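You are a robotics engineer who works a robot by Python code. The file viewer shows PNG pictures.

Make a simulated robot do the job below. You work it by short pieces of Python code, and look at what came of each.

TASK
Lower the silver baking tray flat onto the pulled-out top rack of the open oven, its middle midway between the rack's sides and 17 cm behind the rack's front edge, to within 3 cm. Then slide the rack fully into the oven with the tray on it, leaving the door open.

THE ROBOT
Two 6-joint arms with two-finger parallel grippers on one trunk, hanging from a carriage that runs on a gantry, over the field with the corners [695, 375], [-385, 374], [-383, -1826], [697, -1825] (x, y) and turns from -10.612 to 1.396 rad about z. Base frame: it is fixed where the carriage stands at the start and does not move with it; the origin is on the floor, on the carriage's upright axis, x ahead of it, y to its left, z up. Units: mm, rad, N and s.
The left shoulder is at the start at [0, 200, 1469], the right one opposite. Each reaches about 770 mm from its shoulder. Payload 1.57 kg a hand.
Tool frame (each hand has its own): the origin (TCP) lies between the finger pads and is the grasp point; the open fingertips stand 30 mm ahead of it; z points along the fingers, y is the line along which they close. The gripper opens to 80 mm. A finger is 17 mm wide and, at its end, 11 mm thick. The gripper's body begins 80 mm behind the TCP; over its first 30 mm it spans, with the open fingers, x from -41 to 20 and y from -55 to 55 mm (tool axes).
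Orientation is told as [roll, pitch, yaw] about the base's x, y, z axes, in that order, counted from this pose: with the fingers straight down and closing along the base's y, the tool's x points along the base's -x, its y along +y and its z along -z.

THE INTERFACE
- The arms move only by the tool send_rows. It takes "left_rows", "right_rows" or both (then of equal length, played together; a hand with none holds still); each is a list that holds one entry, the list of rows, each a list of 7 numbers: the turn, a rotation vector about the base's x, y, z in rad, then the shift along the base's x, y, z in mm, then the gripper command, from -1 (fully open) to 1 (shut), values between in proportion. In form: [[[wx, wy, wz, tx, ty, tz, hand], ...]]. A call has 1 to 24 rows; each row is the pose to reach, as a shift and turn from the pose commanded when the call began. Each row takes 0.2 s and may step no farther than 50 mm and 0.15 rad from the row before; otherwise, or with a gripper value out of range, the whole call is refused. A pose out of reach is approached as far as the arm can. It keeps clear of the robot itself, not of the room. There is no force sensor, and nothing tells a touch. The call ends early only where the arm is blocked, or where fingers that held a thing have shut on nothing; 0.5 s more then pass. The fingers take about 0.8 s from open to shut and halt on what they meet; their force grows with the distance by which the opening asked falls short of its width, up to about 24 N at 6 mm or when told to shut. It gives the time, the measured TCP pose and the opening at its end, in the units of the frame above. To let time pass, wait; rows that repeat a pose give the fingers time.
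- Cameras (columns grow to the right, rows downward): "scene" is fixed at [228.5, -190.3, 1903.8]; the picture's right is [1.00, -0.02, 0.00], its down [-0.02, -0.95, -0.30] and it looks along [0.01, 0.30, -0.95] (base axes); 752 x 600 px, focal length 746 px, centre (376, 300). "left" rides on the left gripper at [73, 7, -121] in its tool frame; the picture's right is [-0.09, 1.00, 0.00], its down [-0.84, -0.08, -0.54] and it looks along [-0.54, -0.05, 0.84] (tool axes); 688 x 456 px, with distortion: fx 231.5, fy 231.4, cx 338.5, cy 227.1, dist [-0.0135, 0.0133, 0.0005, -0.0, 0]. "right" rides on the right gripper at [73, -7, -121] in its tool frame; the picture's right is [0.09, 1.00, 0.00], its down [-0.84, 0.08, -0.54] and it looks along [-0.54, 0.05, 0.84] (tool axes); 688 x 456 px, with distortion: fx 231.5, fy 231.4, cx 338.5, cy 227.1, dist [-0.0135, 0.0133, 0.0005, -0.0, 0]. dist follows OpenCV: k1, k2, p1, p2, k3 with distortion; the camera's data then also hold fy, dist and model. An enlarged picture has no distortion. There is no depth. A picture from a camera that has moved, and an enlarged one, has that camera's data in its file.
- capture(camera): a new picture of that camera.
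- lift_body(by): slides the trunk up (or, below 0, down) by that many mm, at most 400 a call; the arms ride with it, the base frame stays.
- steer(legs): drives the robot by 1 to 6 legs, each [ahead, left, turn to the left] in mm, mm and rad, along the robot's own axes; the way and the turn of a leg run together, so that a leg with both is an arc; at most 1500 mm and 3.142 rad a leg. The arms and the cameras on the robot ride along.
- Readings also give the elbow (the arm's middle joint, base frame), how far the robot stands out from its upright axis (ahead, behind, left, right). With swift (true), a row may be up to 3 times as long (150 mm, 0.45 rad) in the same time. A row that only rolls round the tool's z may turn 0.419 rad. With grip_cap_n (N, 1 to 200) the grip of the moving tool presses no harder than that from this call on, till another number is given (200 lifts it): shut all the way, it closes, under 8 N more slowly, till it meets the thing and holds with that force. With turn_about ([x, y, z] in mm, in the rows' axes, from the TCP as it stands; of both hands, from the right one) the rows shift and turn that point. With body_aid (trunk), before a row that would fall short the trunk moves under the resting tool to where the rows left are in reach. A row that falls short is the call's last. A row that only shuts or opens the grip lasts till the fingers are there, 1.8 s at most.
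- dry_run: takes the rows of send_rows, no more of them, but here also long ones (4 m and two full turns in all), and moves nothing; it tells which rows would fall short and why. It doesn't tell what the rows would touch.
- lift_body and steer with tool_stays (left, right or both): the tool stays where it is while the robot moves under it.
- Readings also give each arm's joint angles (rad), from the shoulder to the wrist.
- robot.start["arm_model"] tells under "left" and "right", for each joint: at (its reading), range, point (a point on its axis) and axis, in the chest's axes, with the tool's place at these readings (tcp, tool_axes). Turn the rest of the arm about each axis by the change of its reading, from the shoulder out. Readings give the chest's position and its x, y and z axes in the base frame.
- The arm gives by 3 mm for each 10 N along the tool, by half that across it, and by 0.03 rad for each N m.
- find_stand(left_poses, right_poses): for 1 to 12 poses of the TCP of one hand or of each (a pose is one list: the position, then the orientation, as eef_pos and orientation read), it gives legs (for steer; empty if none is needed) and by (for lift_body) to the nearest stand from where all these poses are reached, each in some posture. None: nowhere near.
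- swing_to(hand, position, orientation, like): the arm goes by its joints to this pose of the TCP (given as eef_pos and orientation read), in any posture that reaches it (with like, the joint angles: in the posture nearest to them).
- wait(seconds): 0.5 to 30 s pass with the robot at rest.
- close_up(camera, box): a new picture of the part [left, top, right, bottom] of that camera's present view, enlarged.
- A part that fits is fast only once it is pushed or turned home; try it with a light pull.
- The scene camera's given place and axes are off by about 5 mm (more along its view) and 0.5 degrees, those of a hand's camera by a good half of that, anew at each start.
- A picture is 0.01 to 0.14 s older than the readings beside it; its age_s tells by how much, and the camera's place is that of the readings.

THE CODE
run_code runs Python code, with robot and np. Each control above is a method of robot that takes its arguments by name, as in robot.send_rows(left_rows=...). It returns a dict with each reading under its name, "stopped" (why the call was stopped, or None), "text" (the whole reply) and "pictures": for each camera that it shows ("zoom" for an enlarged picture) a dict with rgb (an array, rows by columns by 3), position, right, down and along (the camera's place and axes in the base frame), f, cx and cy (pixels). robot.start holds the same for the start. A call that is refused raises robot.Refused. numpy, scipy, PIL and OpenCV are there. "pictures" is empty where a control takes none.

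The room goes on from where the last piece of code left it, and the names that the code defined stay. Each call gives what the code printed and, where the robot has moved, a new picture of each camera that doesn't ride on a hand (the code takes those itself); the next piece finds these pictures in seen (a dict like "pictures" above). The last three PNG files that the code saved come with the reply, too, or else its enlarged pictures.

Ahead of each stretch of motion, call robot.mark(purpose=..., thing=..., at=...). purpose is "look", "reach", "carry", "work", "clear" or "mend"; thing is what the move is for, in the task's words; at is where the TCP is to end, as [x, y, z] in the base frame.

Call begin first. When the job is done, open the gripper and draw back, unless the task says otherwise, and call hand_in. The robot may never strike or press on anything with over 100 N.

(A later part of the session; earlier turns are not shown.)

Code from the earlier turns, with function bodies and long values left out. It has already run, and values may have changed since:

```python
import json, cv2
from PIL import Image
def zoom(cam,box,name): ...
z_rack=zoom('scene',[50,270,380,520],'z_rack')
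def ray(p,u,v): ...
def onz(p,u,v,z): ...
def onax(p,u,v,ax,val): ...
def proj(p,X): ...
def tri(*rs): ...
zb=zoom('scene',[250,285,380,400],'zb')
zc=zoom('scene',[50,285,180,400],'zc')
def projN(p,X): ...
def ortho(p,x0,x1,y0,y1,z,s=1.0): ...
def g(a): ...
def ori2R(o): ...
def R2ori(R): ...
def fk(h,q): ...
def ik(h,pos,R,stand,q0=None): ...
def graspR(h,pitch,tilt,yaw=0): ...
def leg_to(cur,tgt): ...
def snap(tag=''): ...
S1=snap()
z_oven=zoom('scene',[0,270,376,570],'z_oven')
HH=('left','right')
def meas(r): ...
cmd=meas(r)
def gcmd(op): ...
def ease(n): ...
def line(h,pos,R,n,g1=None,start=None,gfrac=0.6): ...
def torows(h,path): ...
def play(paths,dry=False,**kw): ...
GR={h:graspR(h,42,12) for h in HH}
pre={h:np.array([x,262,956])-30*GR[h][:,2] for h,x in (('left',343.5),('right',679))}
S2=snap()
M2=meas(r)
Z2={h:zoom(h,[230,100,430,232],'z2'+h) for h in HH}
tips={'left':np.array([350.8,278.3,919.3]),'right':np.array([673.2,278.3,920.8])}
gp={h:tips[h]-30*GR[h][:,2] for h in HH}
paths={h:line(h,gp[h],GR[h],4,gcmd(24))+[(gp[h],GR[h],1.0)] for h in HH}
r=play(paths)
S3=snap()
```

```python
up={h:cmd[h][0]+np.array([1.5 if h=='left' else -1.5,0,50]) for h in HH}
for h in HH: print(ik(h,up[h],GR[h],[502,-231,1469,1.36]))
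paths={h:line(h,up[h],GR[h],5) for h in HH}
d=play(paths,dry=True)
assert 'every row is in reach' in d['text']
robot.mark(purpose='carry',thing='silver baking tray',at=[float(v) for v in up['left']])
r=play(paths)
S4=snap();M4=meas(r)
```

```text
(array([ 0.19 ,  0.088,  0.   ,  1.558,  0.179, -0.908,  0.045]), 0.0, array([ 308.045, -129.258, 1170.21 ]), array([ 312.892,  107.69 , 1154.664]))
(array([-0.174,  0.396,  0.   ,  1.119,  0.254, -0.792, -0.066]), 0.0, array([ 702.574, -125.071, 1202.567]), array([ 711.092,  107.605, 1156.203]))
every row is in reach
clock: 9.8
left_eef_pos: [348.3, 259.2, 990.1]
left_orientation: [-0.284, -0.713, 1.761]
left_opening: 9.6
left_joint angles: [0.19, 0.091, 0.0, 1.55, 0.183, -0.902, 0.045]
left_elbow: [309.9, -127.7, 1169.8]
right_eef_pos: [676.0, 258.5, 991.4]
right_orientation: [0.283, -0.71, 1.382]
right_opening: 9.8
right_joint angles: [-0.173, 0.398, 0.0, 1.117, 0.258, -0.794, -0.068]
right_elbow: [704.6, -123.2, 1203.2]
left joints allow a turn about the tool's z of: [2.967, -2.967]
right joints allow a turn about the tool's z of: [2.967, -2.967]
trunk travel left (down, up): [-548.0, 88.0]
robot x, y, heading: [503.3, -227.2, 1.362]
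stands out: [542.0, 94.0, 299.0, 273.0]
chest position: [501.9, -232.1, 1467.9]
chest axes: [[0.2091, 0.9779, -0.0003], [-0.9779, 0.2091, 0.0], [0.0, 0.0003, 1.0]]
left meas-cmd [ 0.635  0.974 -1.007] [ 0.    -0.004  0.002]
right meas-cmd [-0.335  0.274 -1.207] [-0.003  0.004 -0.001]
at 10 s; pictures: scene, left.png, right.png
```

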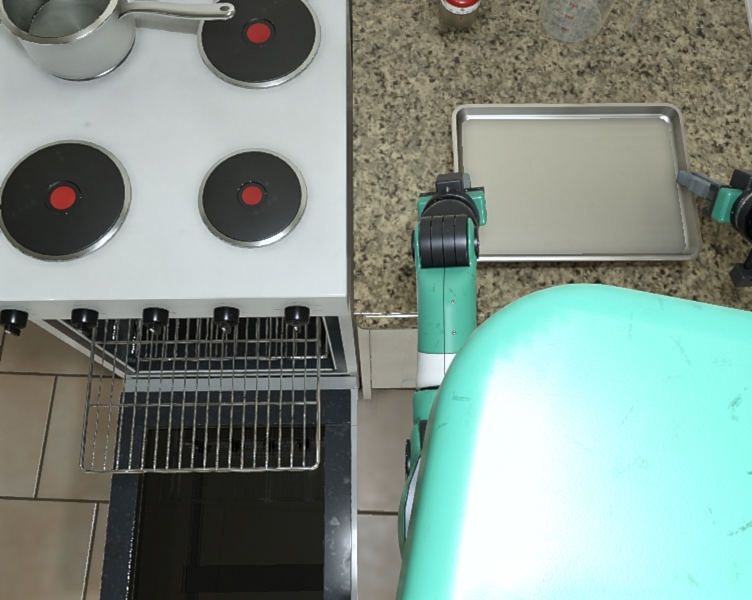

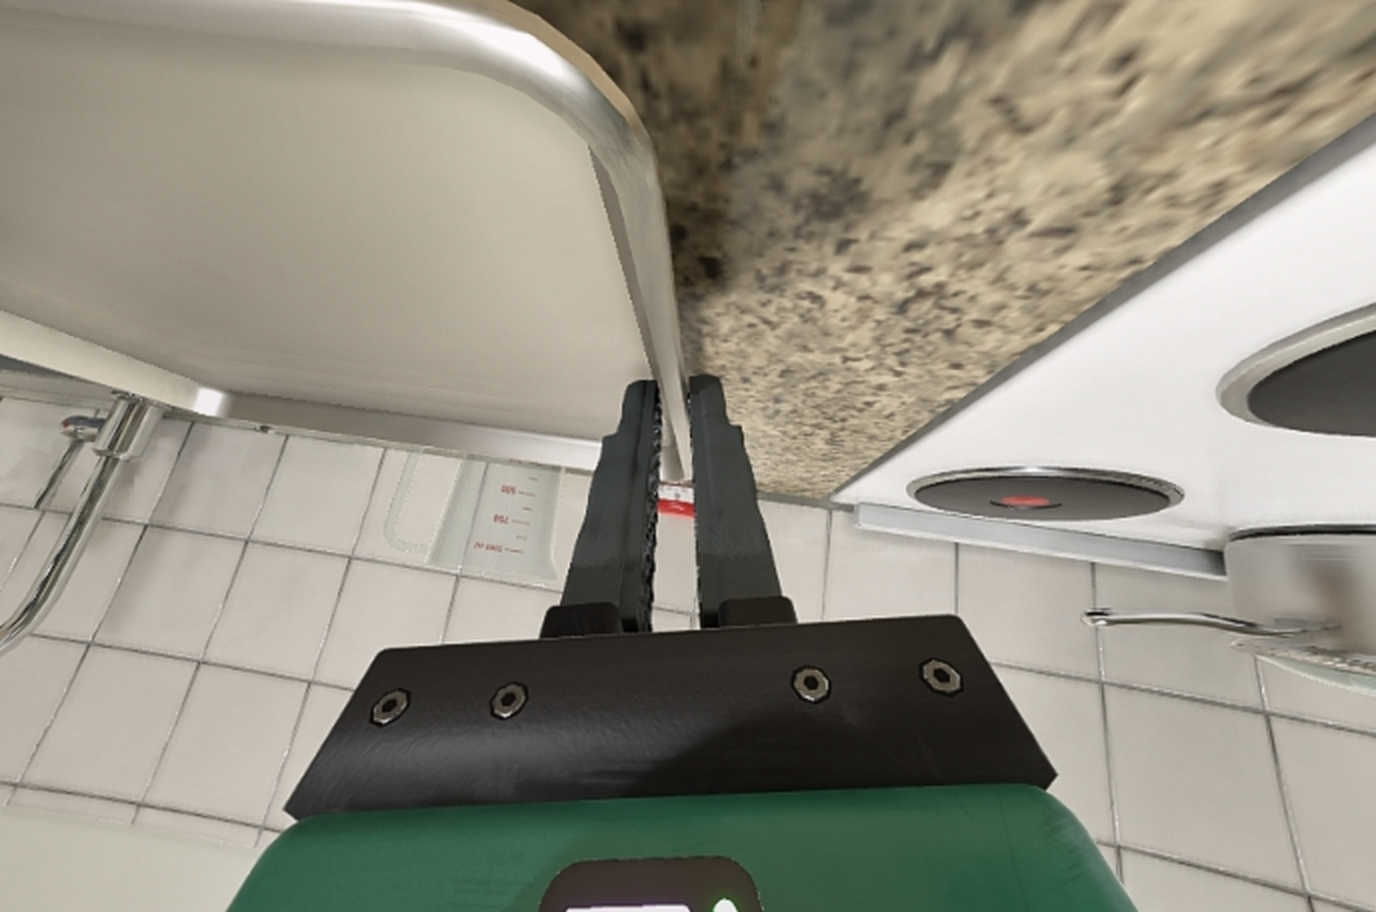

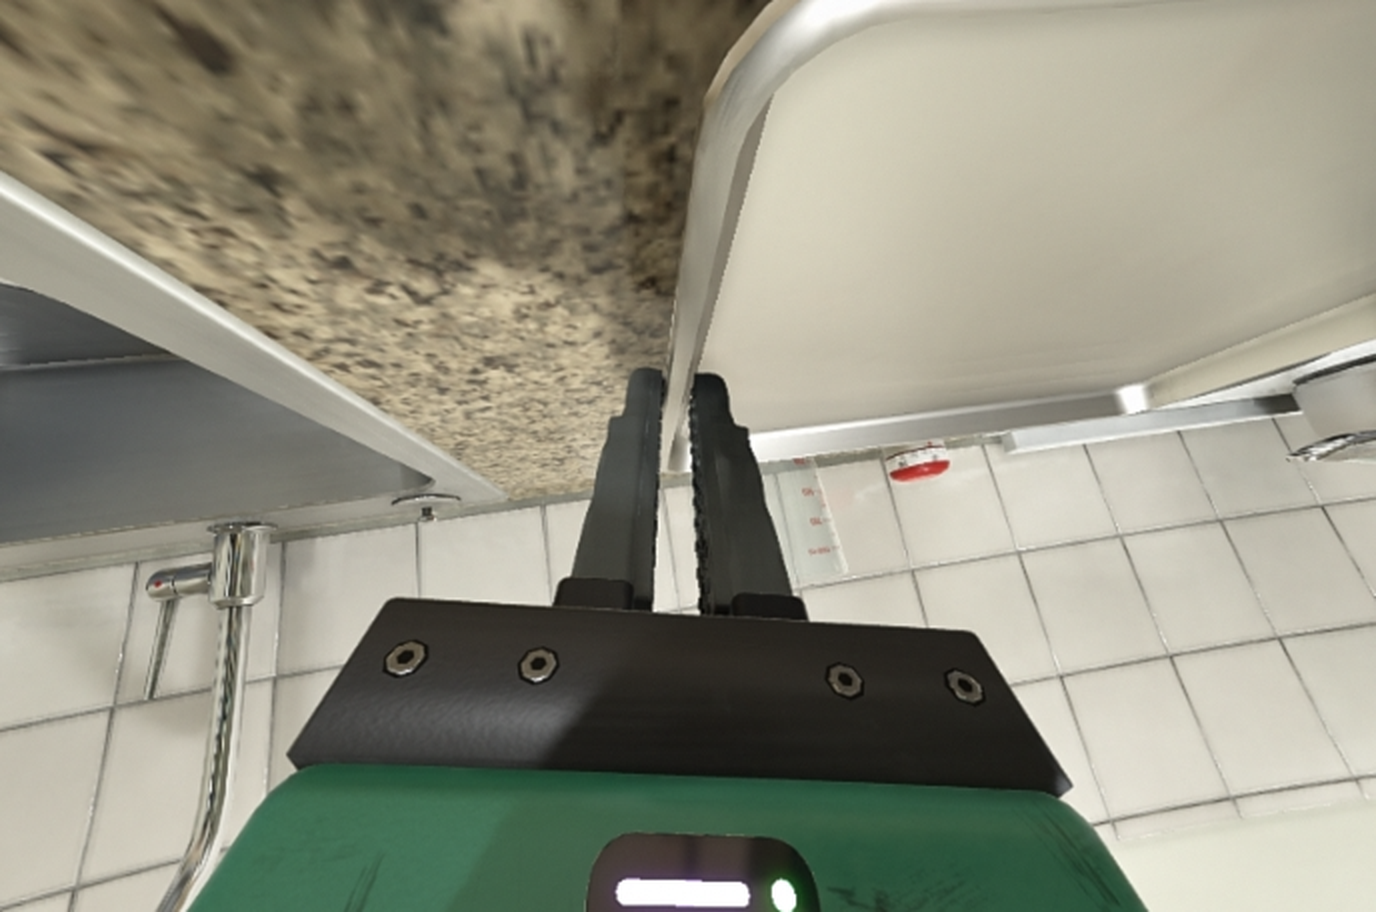

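```python
def drive(dx,dy,head=1.36):
    return robot.steer(legs=[leg_to([0,0,head],[dx,dy,head])])
robot.mark(purpose='carry',thing='silver baking tray',at=[-244,-70,990])
r=drive(-592,-328);print(r['text'])
S5=snap();M5=meas(r)
```

```text
clock: 13.5
left_eef_pos: [-229.0, -67.8, 990.0]
left_orientation: [-0.278, -0.712, 1.761]
left_opening: 9.6
left_joint angles: [0.187, 0.093, 0.0, 1.55, 0.176, -0.904, 0.049]
left_elbow: [-267.3, -454.4, 1168.4]
right_eef_pos: [99.5, -67.4, 993.2]
right_orientation: [0.281, -0.71, 1.389]
right_opening: 9.8
right_joint angles: [-0.173, 0.398, 0.0, 1.119, 0.257, -0.796, -0.068]
right_elbow: [126.1, -453.4, 1204.4]
trunk travel left (down, up): [-548.0, 88.0]
robot x, y, heading: [-73.3, -559.2, 1.369]
stands out: [542.0, 94.0, 299.0, 273.0]
chest position: [-71.5, -557.2, 1468.9]
chest axes: [[0.2043, 0.9789, -0.0001], [-0.9789, 0.2043, -0.0002], [-0.0002, 0.0002, 1.0]]
at 14 s; pictures: scene, left.png, right.png
```

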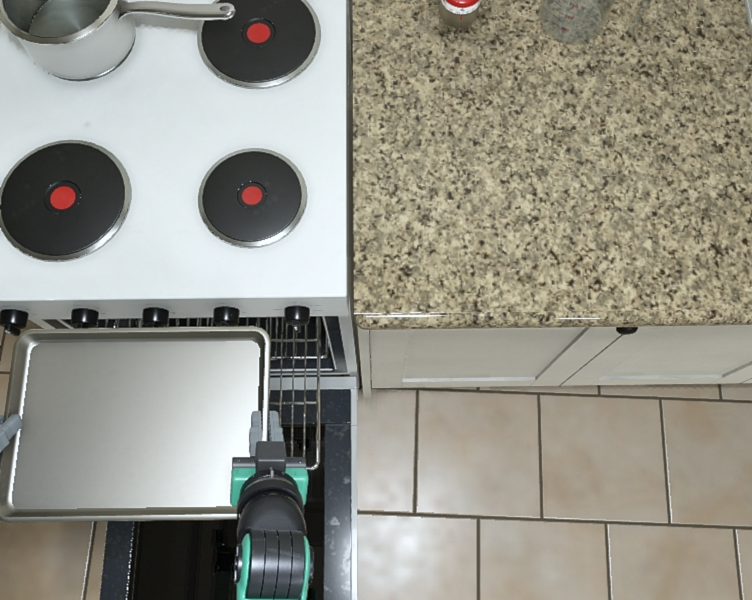

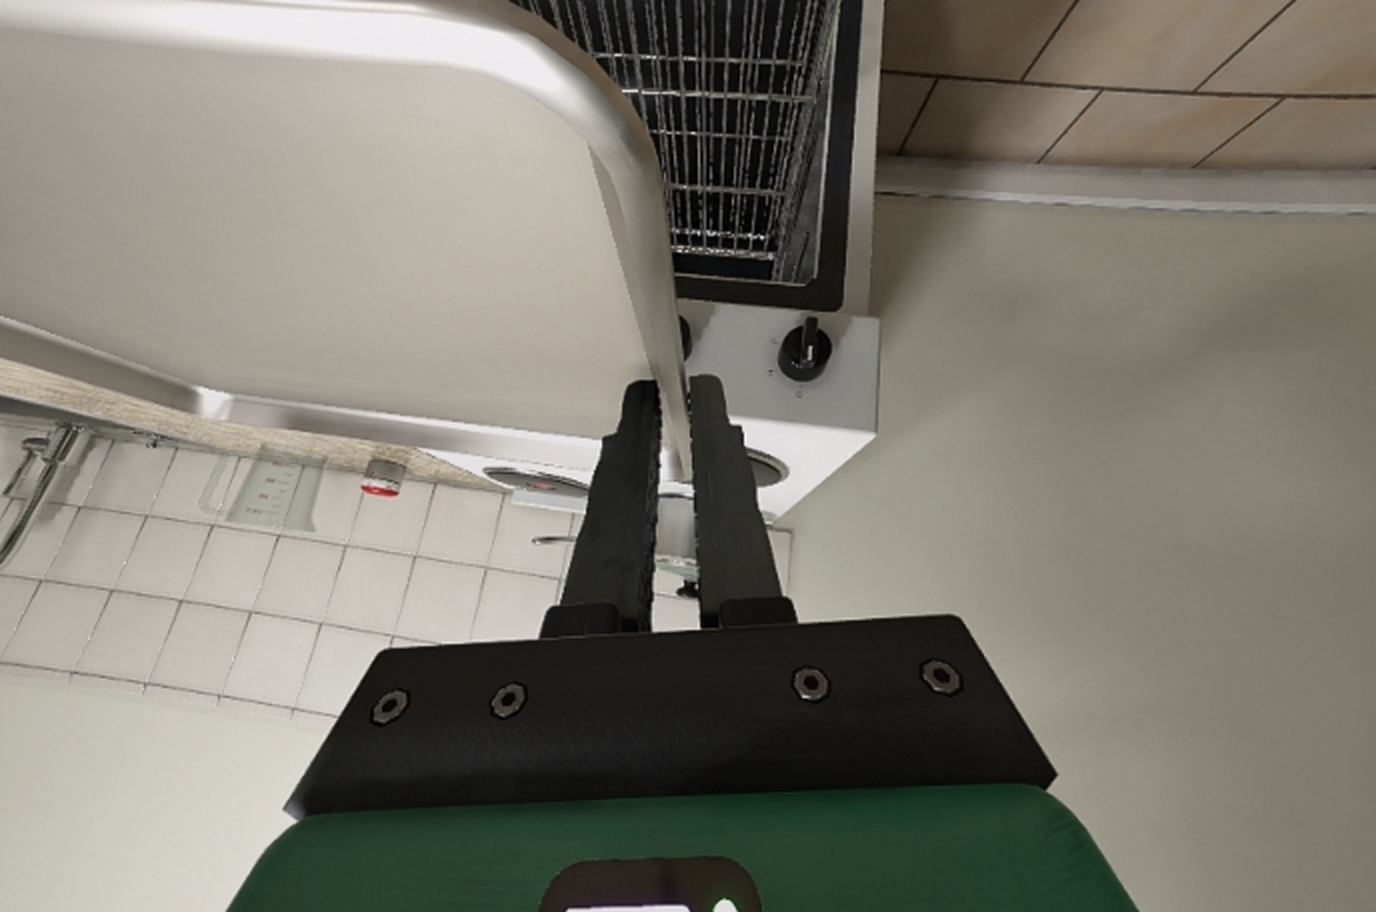

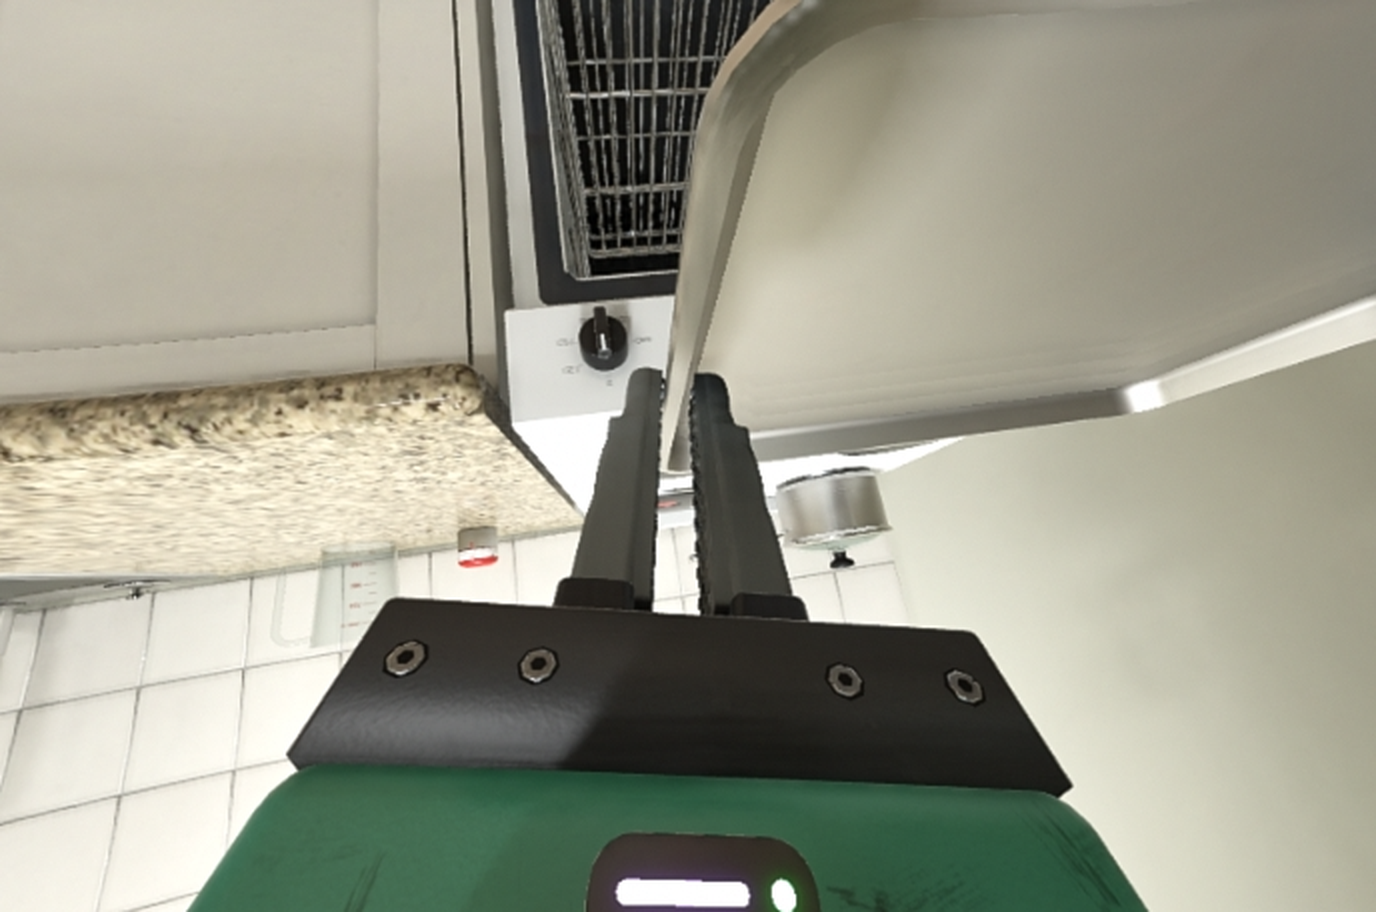

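```python
def zoom2(cam,box,name,k=2):
    p=robot.close_up(camera=cam,box=box)['pictures']['zoom']
    im=Image.fromarray(p['rgb']);im.resize((im.width*k,im.height*k),Image.LANCZOS).save(name+'.png');return p
Z5={'left':zoom2('left',[250,0,490,160],'z5l'),'right':zoom2('right',[200,0,440,160],'z5r')}
def h2(p,u,v): return ray(p,u/2-.25,v/2-.25)
print('knob R front bottom',tri(h2(S5['right'],600,308),ray(zb,286,249)))
print('knob L front bottom',tri(h2(S5['left'],812,318),ray(z_oven,33,132)))
print('panel corner R bottom',tri(h2(S5['right'],506,311),ray(zb,548,158)))
print('bar2 R',tri(h2(S5['right'],566,97),ray(zb,393,289)))
print('bar2 L',tri(h2(S5['left'],815,98),ray(zc,266,303)))
```

```text
knob R front bottom (array([119.475,  99.278, 835.877]), [1.9, 1.9])
knob L front bottom (array([-295.717,  100.784,  837.183]), [1.7, 1.7])
panel corner R bottom (array([193.672, 131.917, 810.084]), [2.6, 2.6])
bar2 R (array([128.658, 161.017, 550.272]), [2.2, 2.2])
bar2 L (array([-291.401,  162.857,  547.446]), [2.5, 2.5])
at 14 s; pictures: z5l.png, z5r.png
```

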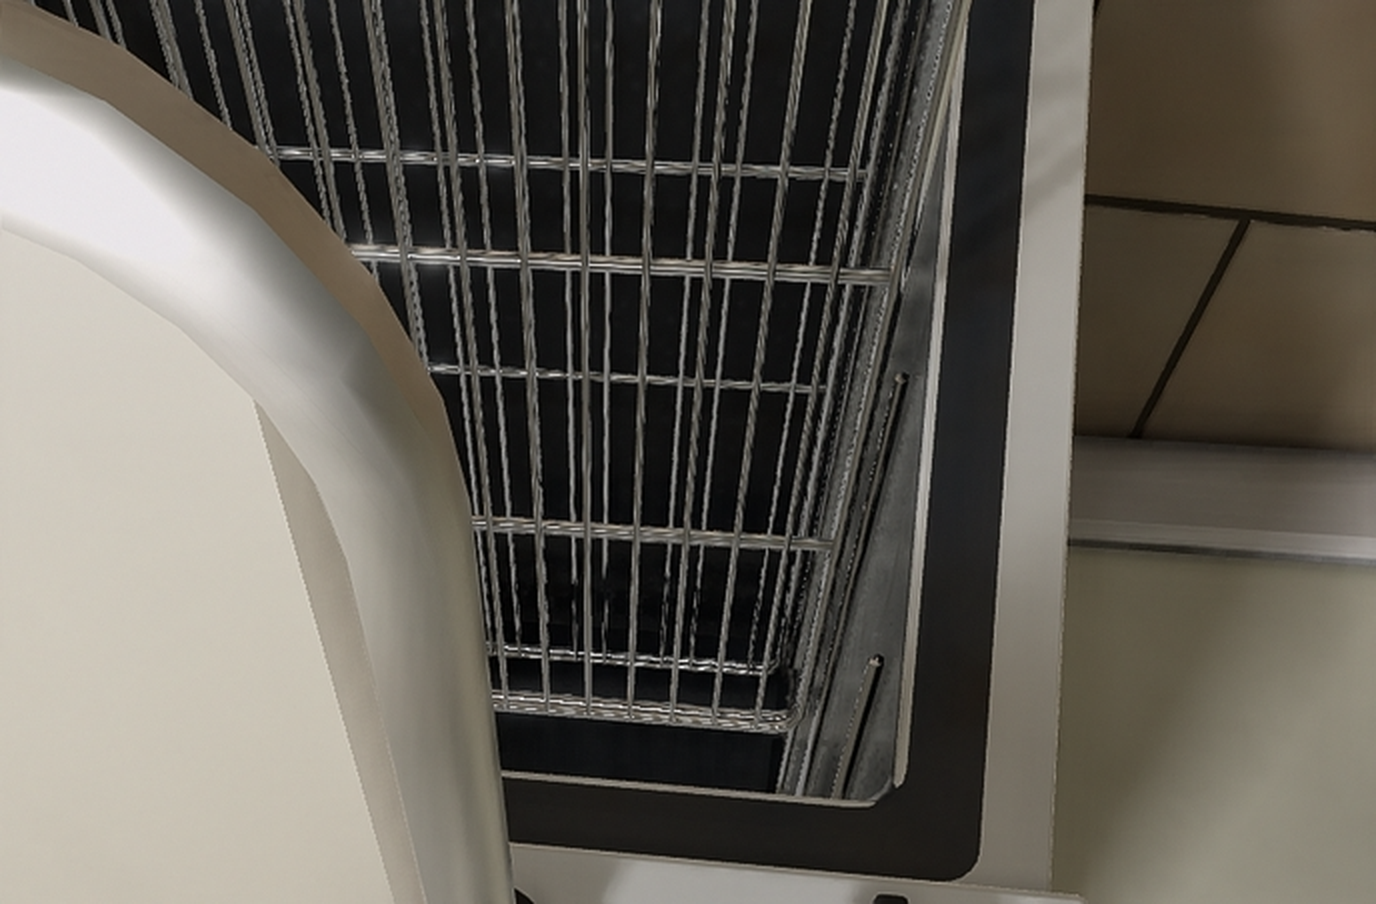

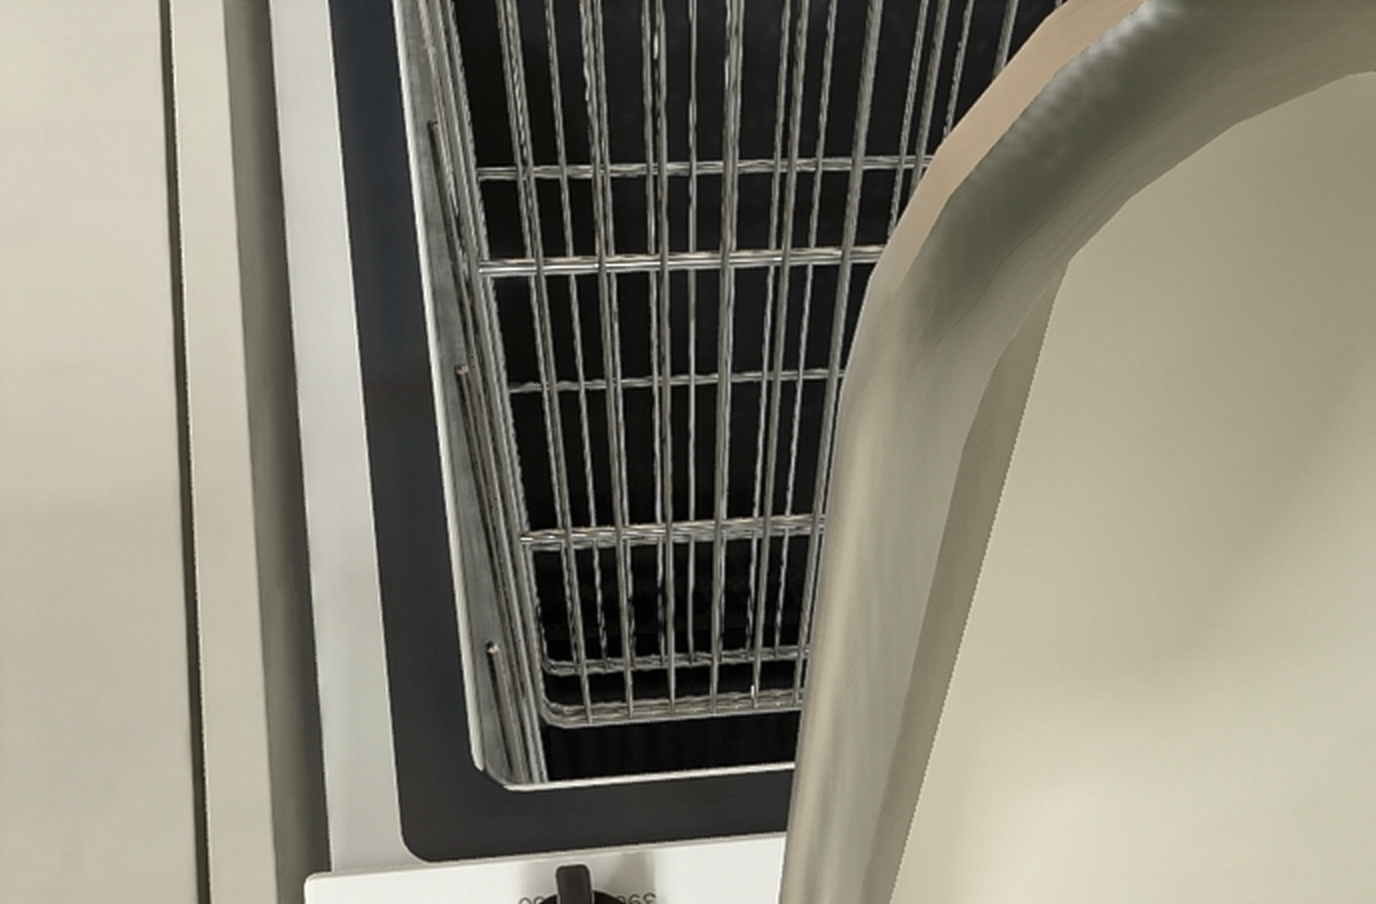

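```python
robot.mark(purpose='carry',thing='silver baking tray',at=[-229,-68,632])
r=robot.lift_body(by=-358);print(r['text'])
S6=snap();M6=meas(r)
```

```text
clock: 18.4
left_eef_pos: [-228.8, -68.4, 632.6]
left_orientation: [-0.28, -0.712, 1.761]
left_opening: 9.6
left_joint angles: [0.187, 0.093, 0.0, 1.552, 0.176, -0.904, 0.051]
left_elbow: [-267.4, -455.6, 814.1]
right_eef_pos: [99.6, -66.8, 635.8]
right_orientation: [0.278, -0.712, 1.391]
right_opening: 9.8
right_joint angles: [-0.173, 0.398, 0.0, 1.122, 0.255, -0.799, -0.068]
right_elbow: [130.1, -451.1, 844.5]
trunk travel left (down, up): [-190.0, 446.0]
robot x, y, heading: [-73.5, -559.4, 1.369]
stands out: [542.0, 94.0, 298.0, 273.0]
chest position: [-72.6, -557.8, 1110.9]
chest axes: [[0.2043, 0.9789, -0.0002], [-0.9789, 0.2043, -0.0001], [0.0, 0.0002, 1.0]]
at 18 s; pictures: scene, left.png, right.png
```

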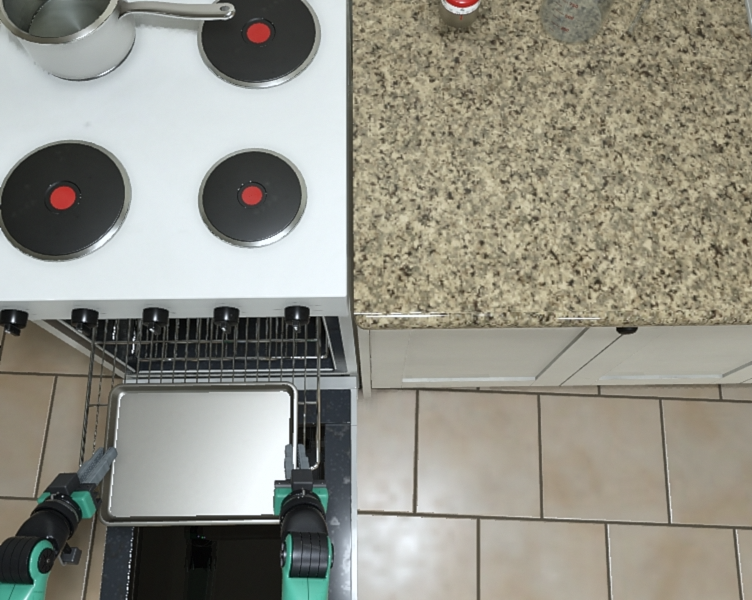

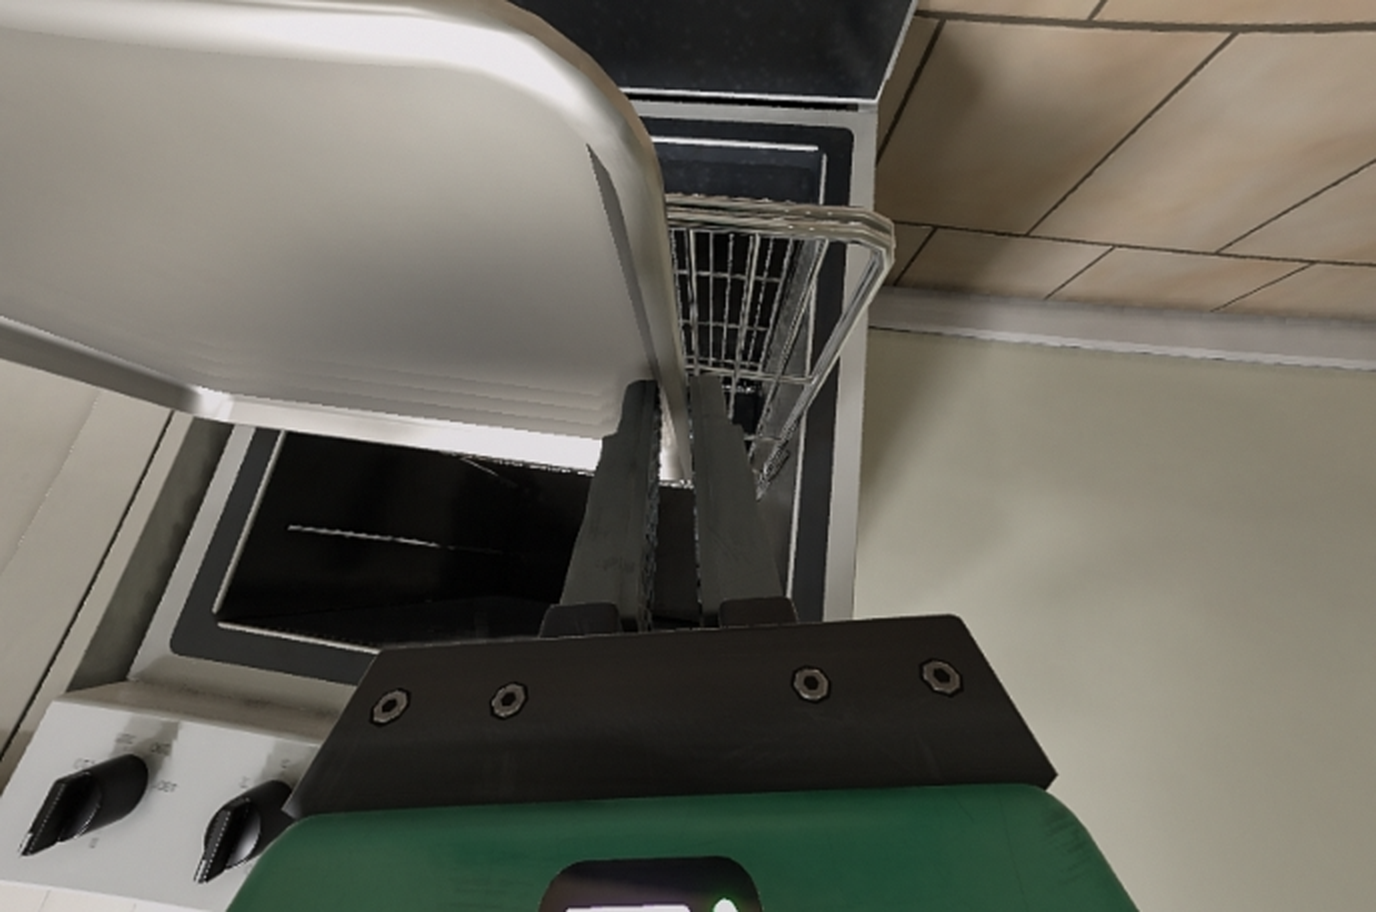

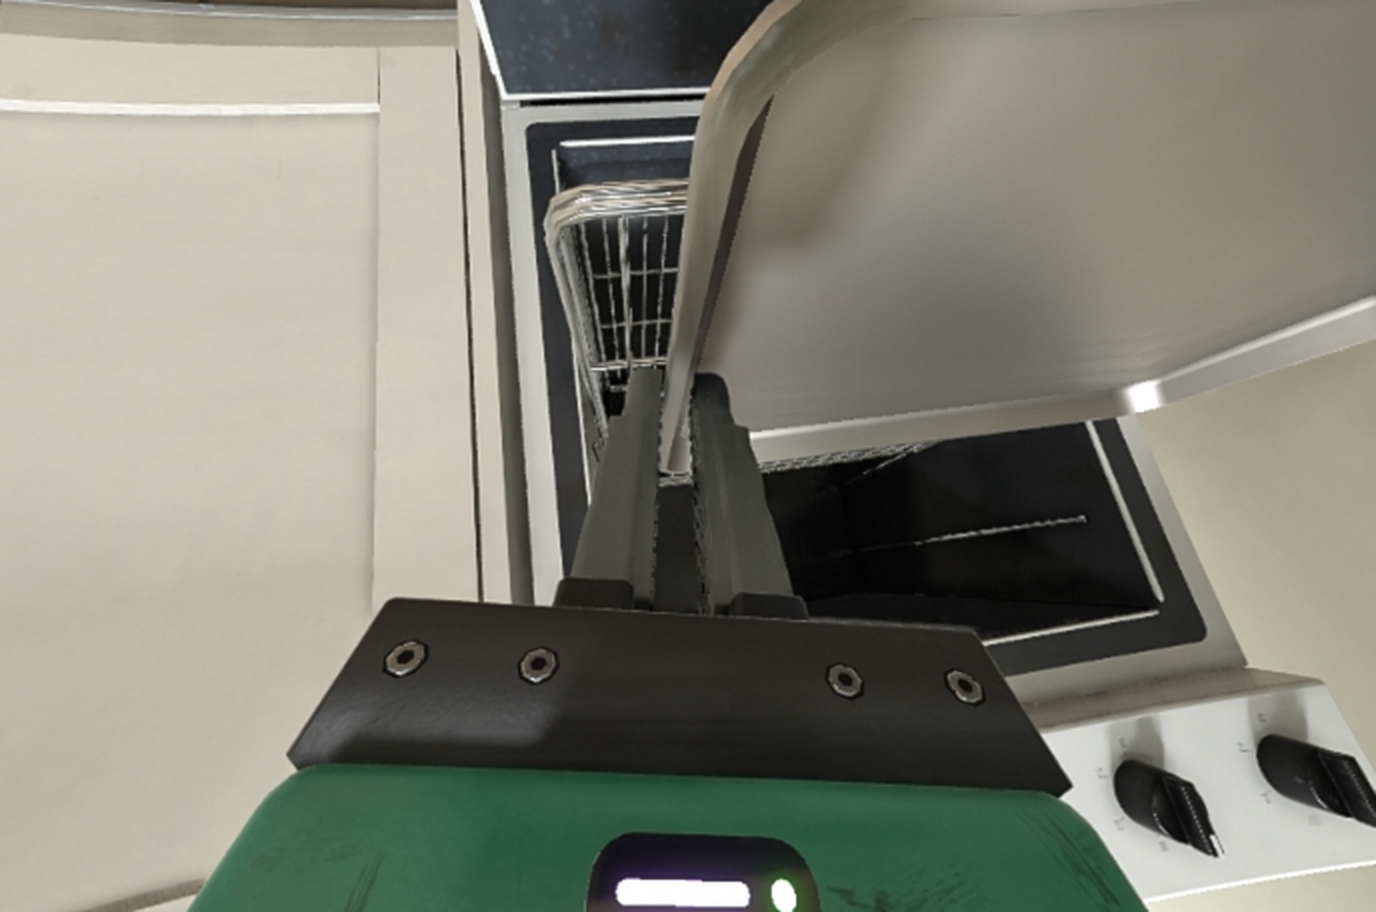

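```python
Z6={'left':zoom2('left',[270,85,520,251],'z6l'),'right':zoom2('right',[190,85,440,251],'z6r')}
Z6s=zoom2('scene',[40,300,360,555],'z6s')
```

```text
at 18 s; pictures: z6l.png, z6r.png, z6s.png
```

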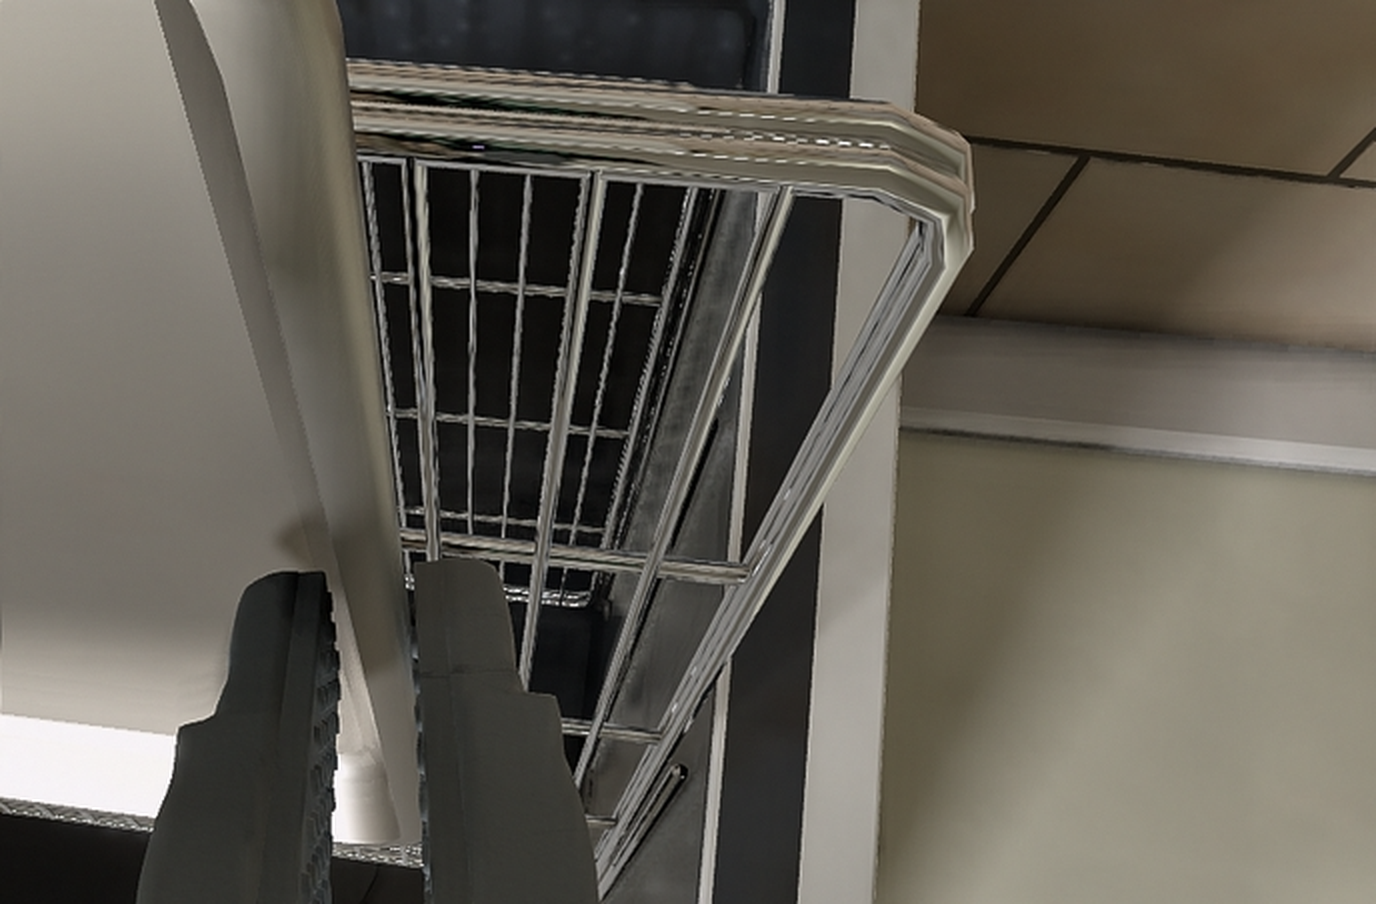

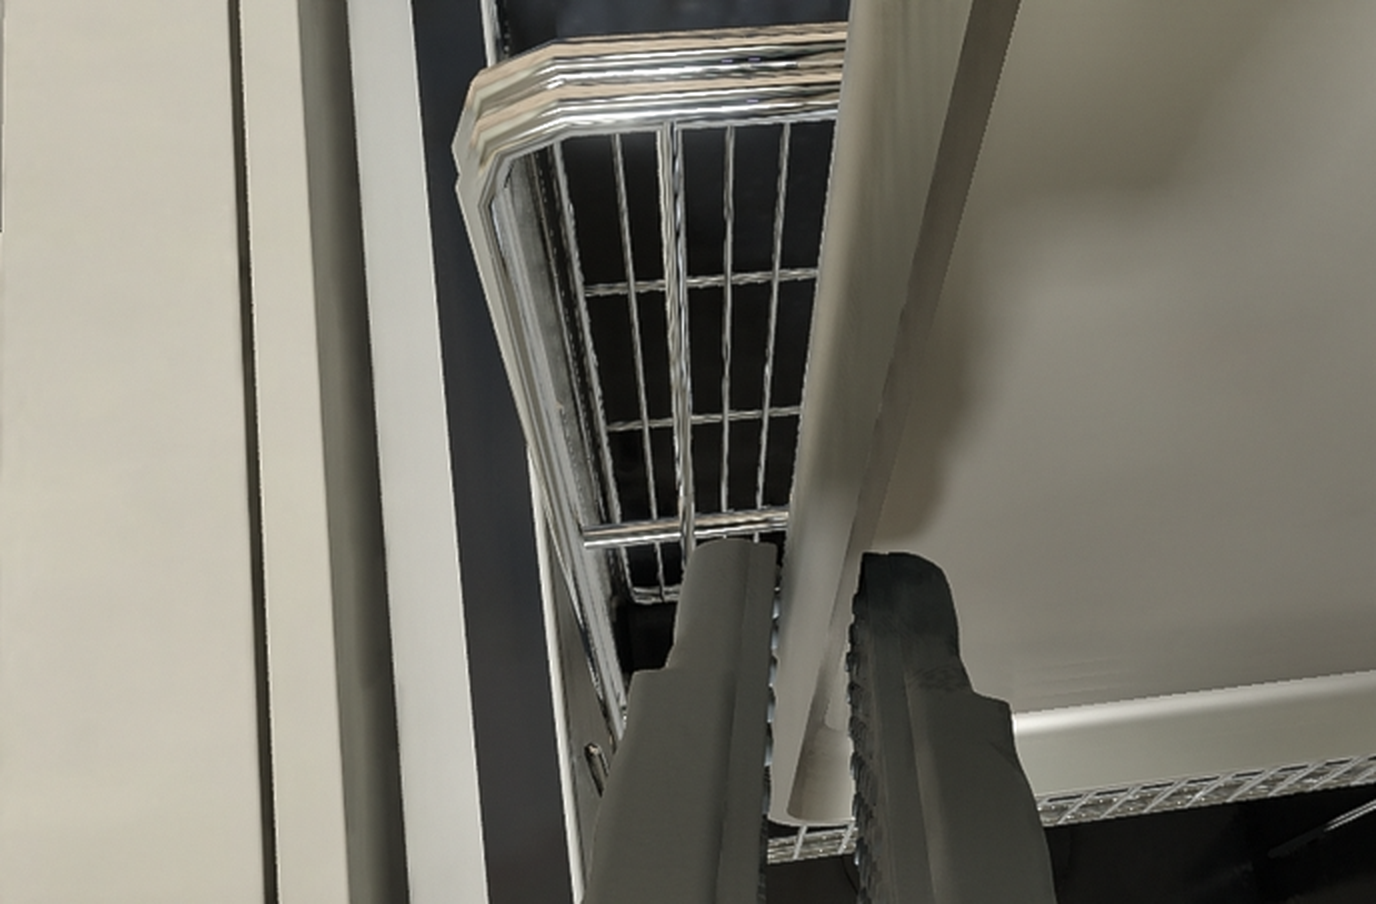

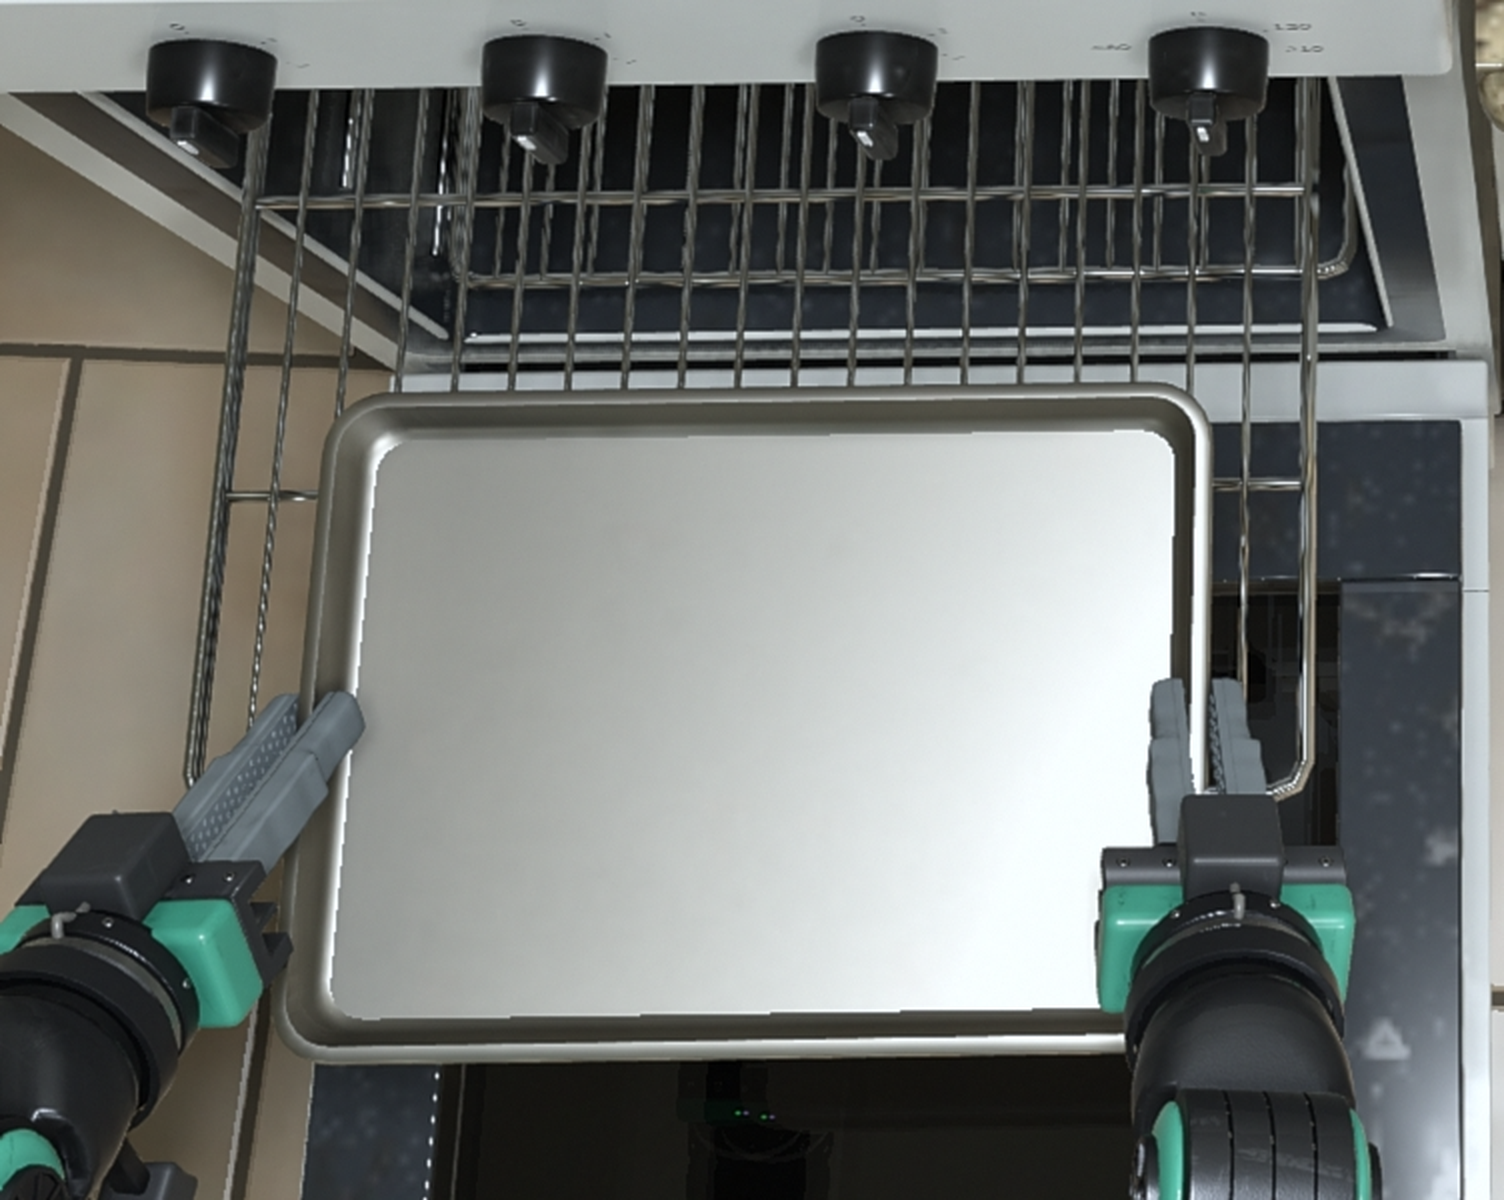

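```python
print('bar2 end L',tri(h2(Z5['left'],893,277),h2(Z6['left'],660,737)))
print('bar2 w1 L',tri(h2(Z5['left'],832,274),h2(Z6['left'],607,732)))
print('bar3 end L',tri(h2(Z5['left'],833,545),h2(Z6['left'],613,822)))
print('lower bar1 end L',tri(h2(Z5['left'],866,176),h2(Z6['left'],662,300)))
print('lower bar2 end L',tri(h2(Z5['left'],826,389),h2(Z6['left'],628,435)))
print('lower bar1 end R',tri(h2(Z5['right'],478,175),h2(Z6['right'],586,291)))
print('lower bar2 end R',tri(h2(Z5['right'],509,388),h2(Z6['right'],608,428)))
print('lower back L',tri(h2(Z5['left'],765,670),h2(Z6['left'],583,600)))
print('bar1 end L scene',tri(h2(Z6s,227,496),h2(Z6['left'],750,576)))
print('bar1 end R scene',tri(h2(Z6s,1303,484),h2(Z6['right'],584,537)))
for z in (546,549,552):
    print(z,'bar1',onz(Z6['left'],750/2,576/2,z),onz(Z6['right'],584/2,537/2,z),'bar2',onz(Z6['left'],330,737/2,z),'bar3',onz(Z6['left'],613/2,411,z))
    print(z,'front lower rod',onz(Z6['left'],300,112/2,z),onz(Z6['right'],350,57/2,z),'upper',onz(Z6['left'],300,150/2,z+6),onz(Z6['right'],350,100/2,z+6))
    print(z,'side upper',onz(Z6['left'],900/2,350/2,z+6),onz(Z6['right'],500/2,300/2,z+6))
print('scene: front',onz(z_rack,340,471,553),'sides',onz(Z6s,219/2,496/2,555),onz(Z6s,1309/2,484/2,555),'bar1',onz(Z6s,1303/2,484/2,549),'bar2',onz(Z6s,1303/2,189/2,549))
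print('scene: tray',[onz(Z6s,u/2,v/2,616) for u,v in [(310,560),(1211,560),(420,393),(1140,382),(360,1062),(1100,1054)]])
for h in HH: print(S6[h]['position'],S5[h]['position'],S4[h]['position'],S3[h]['position'])
```

```text
bar2 end L (array([-286.862,  155.848,  555.788]), [0.2, 0.2])
bar2 w1 L (array([-268.413,  154.945,  556.648]), [3.0, 3.0])
bar3 end L (array([-286.464,  274.302,  554.341]), [0.2, 0.2])
lower bar1 end L (array([-285.907,  297.169,  303.796]), [0.2, 0.2])
lower bar2 end L (array([-285.401,  412.668,  305.107]), [0.0, 0.0])
lower bar1 end R (array([129.401, 297.316, 305.364]), [1.2, 1.2])
lower bar2 end R (array([129.441, 412.973, 306.822]), [1.4, 1.4])
lower back L (array([-280.684,  650.019,  301.005]), [1.7, 1.7])
bar1 end L scene (array([-289.949,   46.262,  553.191]), [0.7, 0.7])
bar1 end R scene (array([126.752,  43.802, 552.576]), [1.4, 1.4])
546 bar1 [-292.17    61.218  546.   ] [128.736  56.969 546.   ] bar2 [-290.966  186.805  546.   ] bar3 [-289.992  309.181  546.   ]
546 front lower rod [-244.854  -69.888  546.   ] [101.005 -72.95  546.   ] upper [-245.448  -70.139  552.   ] [101.762 -72.389 552.   ]
546 side upper [-293.937  -34.659  552.   ] [132.409 -36.315 552.   ]
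549 bar1 [-291.01    54.858  549.   ] [128.422  50.897 549.   ] bar2 [-289.835  177.439  549.   ] bar3 [-288.883  296.885  549.   ]
549 front lower rod [-244.826  -73.109  549.   ] [101.339 -75.984 549.   ] upper [-245.404  -73.515  555.   ] [102.094 -75.585 555.   ]
549 side upper [-292.673  -38.927  555.   ] [131.989 -40.397 555.   ]
552 bar1 [-289.849   48.499  552.   ] [128.108  44.825 552.   ] bar2 [-288.703  168.073  552.   ] bar3 [-287.775  284.588  552.   ]
552 front lower rod [-244.798  -76.329  552.   ] [101.673 -79.018 552.   ] upper [-245.36   -76.891  558.   ] [102.426 -78.782 558.   ]
552 side upper [-291.41   -43.195  558.   ] [131.569 -44.478 558.   ]
scene: front [-82.663 -72.466 553.   ] sides [-292.841   45.842  555.   ] [128.054  43.303 555.   ] bar1 [125.277  44.382 549.   ] bar2 [124.485 162.578 549.   ]
scene: tray [array([-233.535,   10.983,  616.   ]), array([ 96.836,   5.333, 616.   ]), array([-198.341,   72.433,  616.   ]), array([ 69.428,  72.005, 616.   ]), array([-199.692, -165.824,  616.   ]), array([  60.336, -167.577,  616.   ])]
[-243.7 -204.4  671.3] [-243.1 -202.8 1029.4] [ 332.8  123.7 1029.2] [331.5 122.  979.6]
[ 115.3 -202.7  674.3] [ 115.7 -203.2 1031.8] [ 691.1  121.9 1031.2] [689.7 123.  984.2]
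at 18 s; pictures: none, as the robot has not moved
```

```python
robot.mark(purpose='carry',thing='silver baking tray',at=[-244,75,591])
r=drive(-15,143,1.366);print(r['text'])
S7=snap();M7=meas(r)
Z7s=zoom2('scene',[40,300,360,555],'z7s')
```

```text
clock: 20.1
left_eef_pos: [-244.9, 75.3, 632.4]
left_orientation: [-0.276, -0.714, 1.759]
left_opening: 9.7
left_joint angles: [0.187, 0.091, 0.0, 1.55, 0.176, -0.902, 0.049]
left_elbow: [-283.7, -308.8, 814.1]
right_eef_pos: [82.5, 75.3, 634.4]
right_orientation: [0.281, -0.711, 1.39]
right_opening: 9.8
right_joint angles: [-0.173, 0.396, 0.0, 1.119, 0.257, -0.796, -0.068]
right_elbow: [111.8, -307.3, 843.4]
trunk travel left (down, up): [-191.0, 445.0]
robot x, y, heading: [-87.2, -412.5, 1.365]
stands out: [542.0, 94.0, 299.0, 272.0]
chest position: [-89.0, -412.5, 1109.5]
chest axes: [[0.2042, 0.9789, 0.0001], [-0.9789, 0.2042, 0.0001], [0.0001, -0.0001, 1.0]]
at 20 s; pictures: scene, left.png, right.png, z7s.png
```

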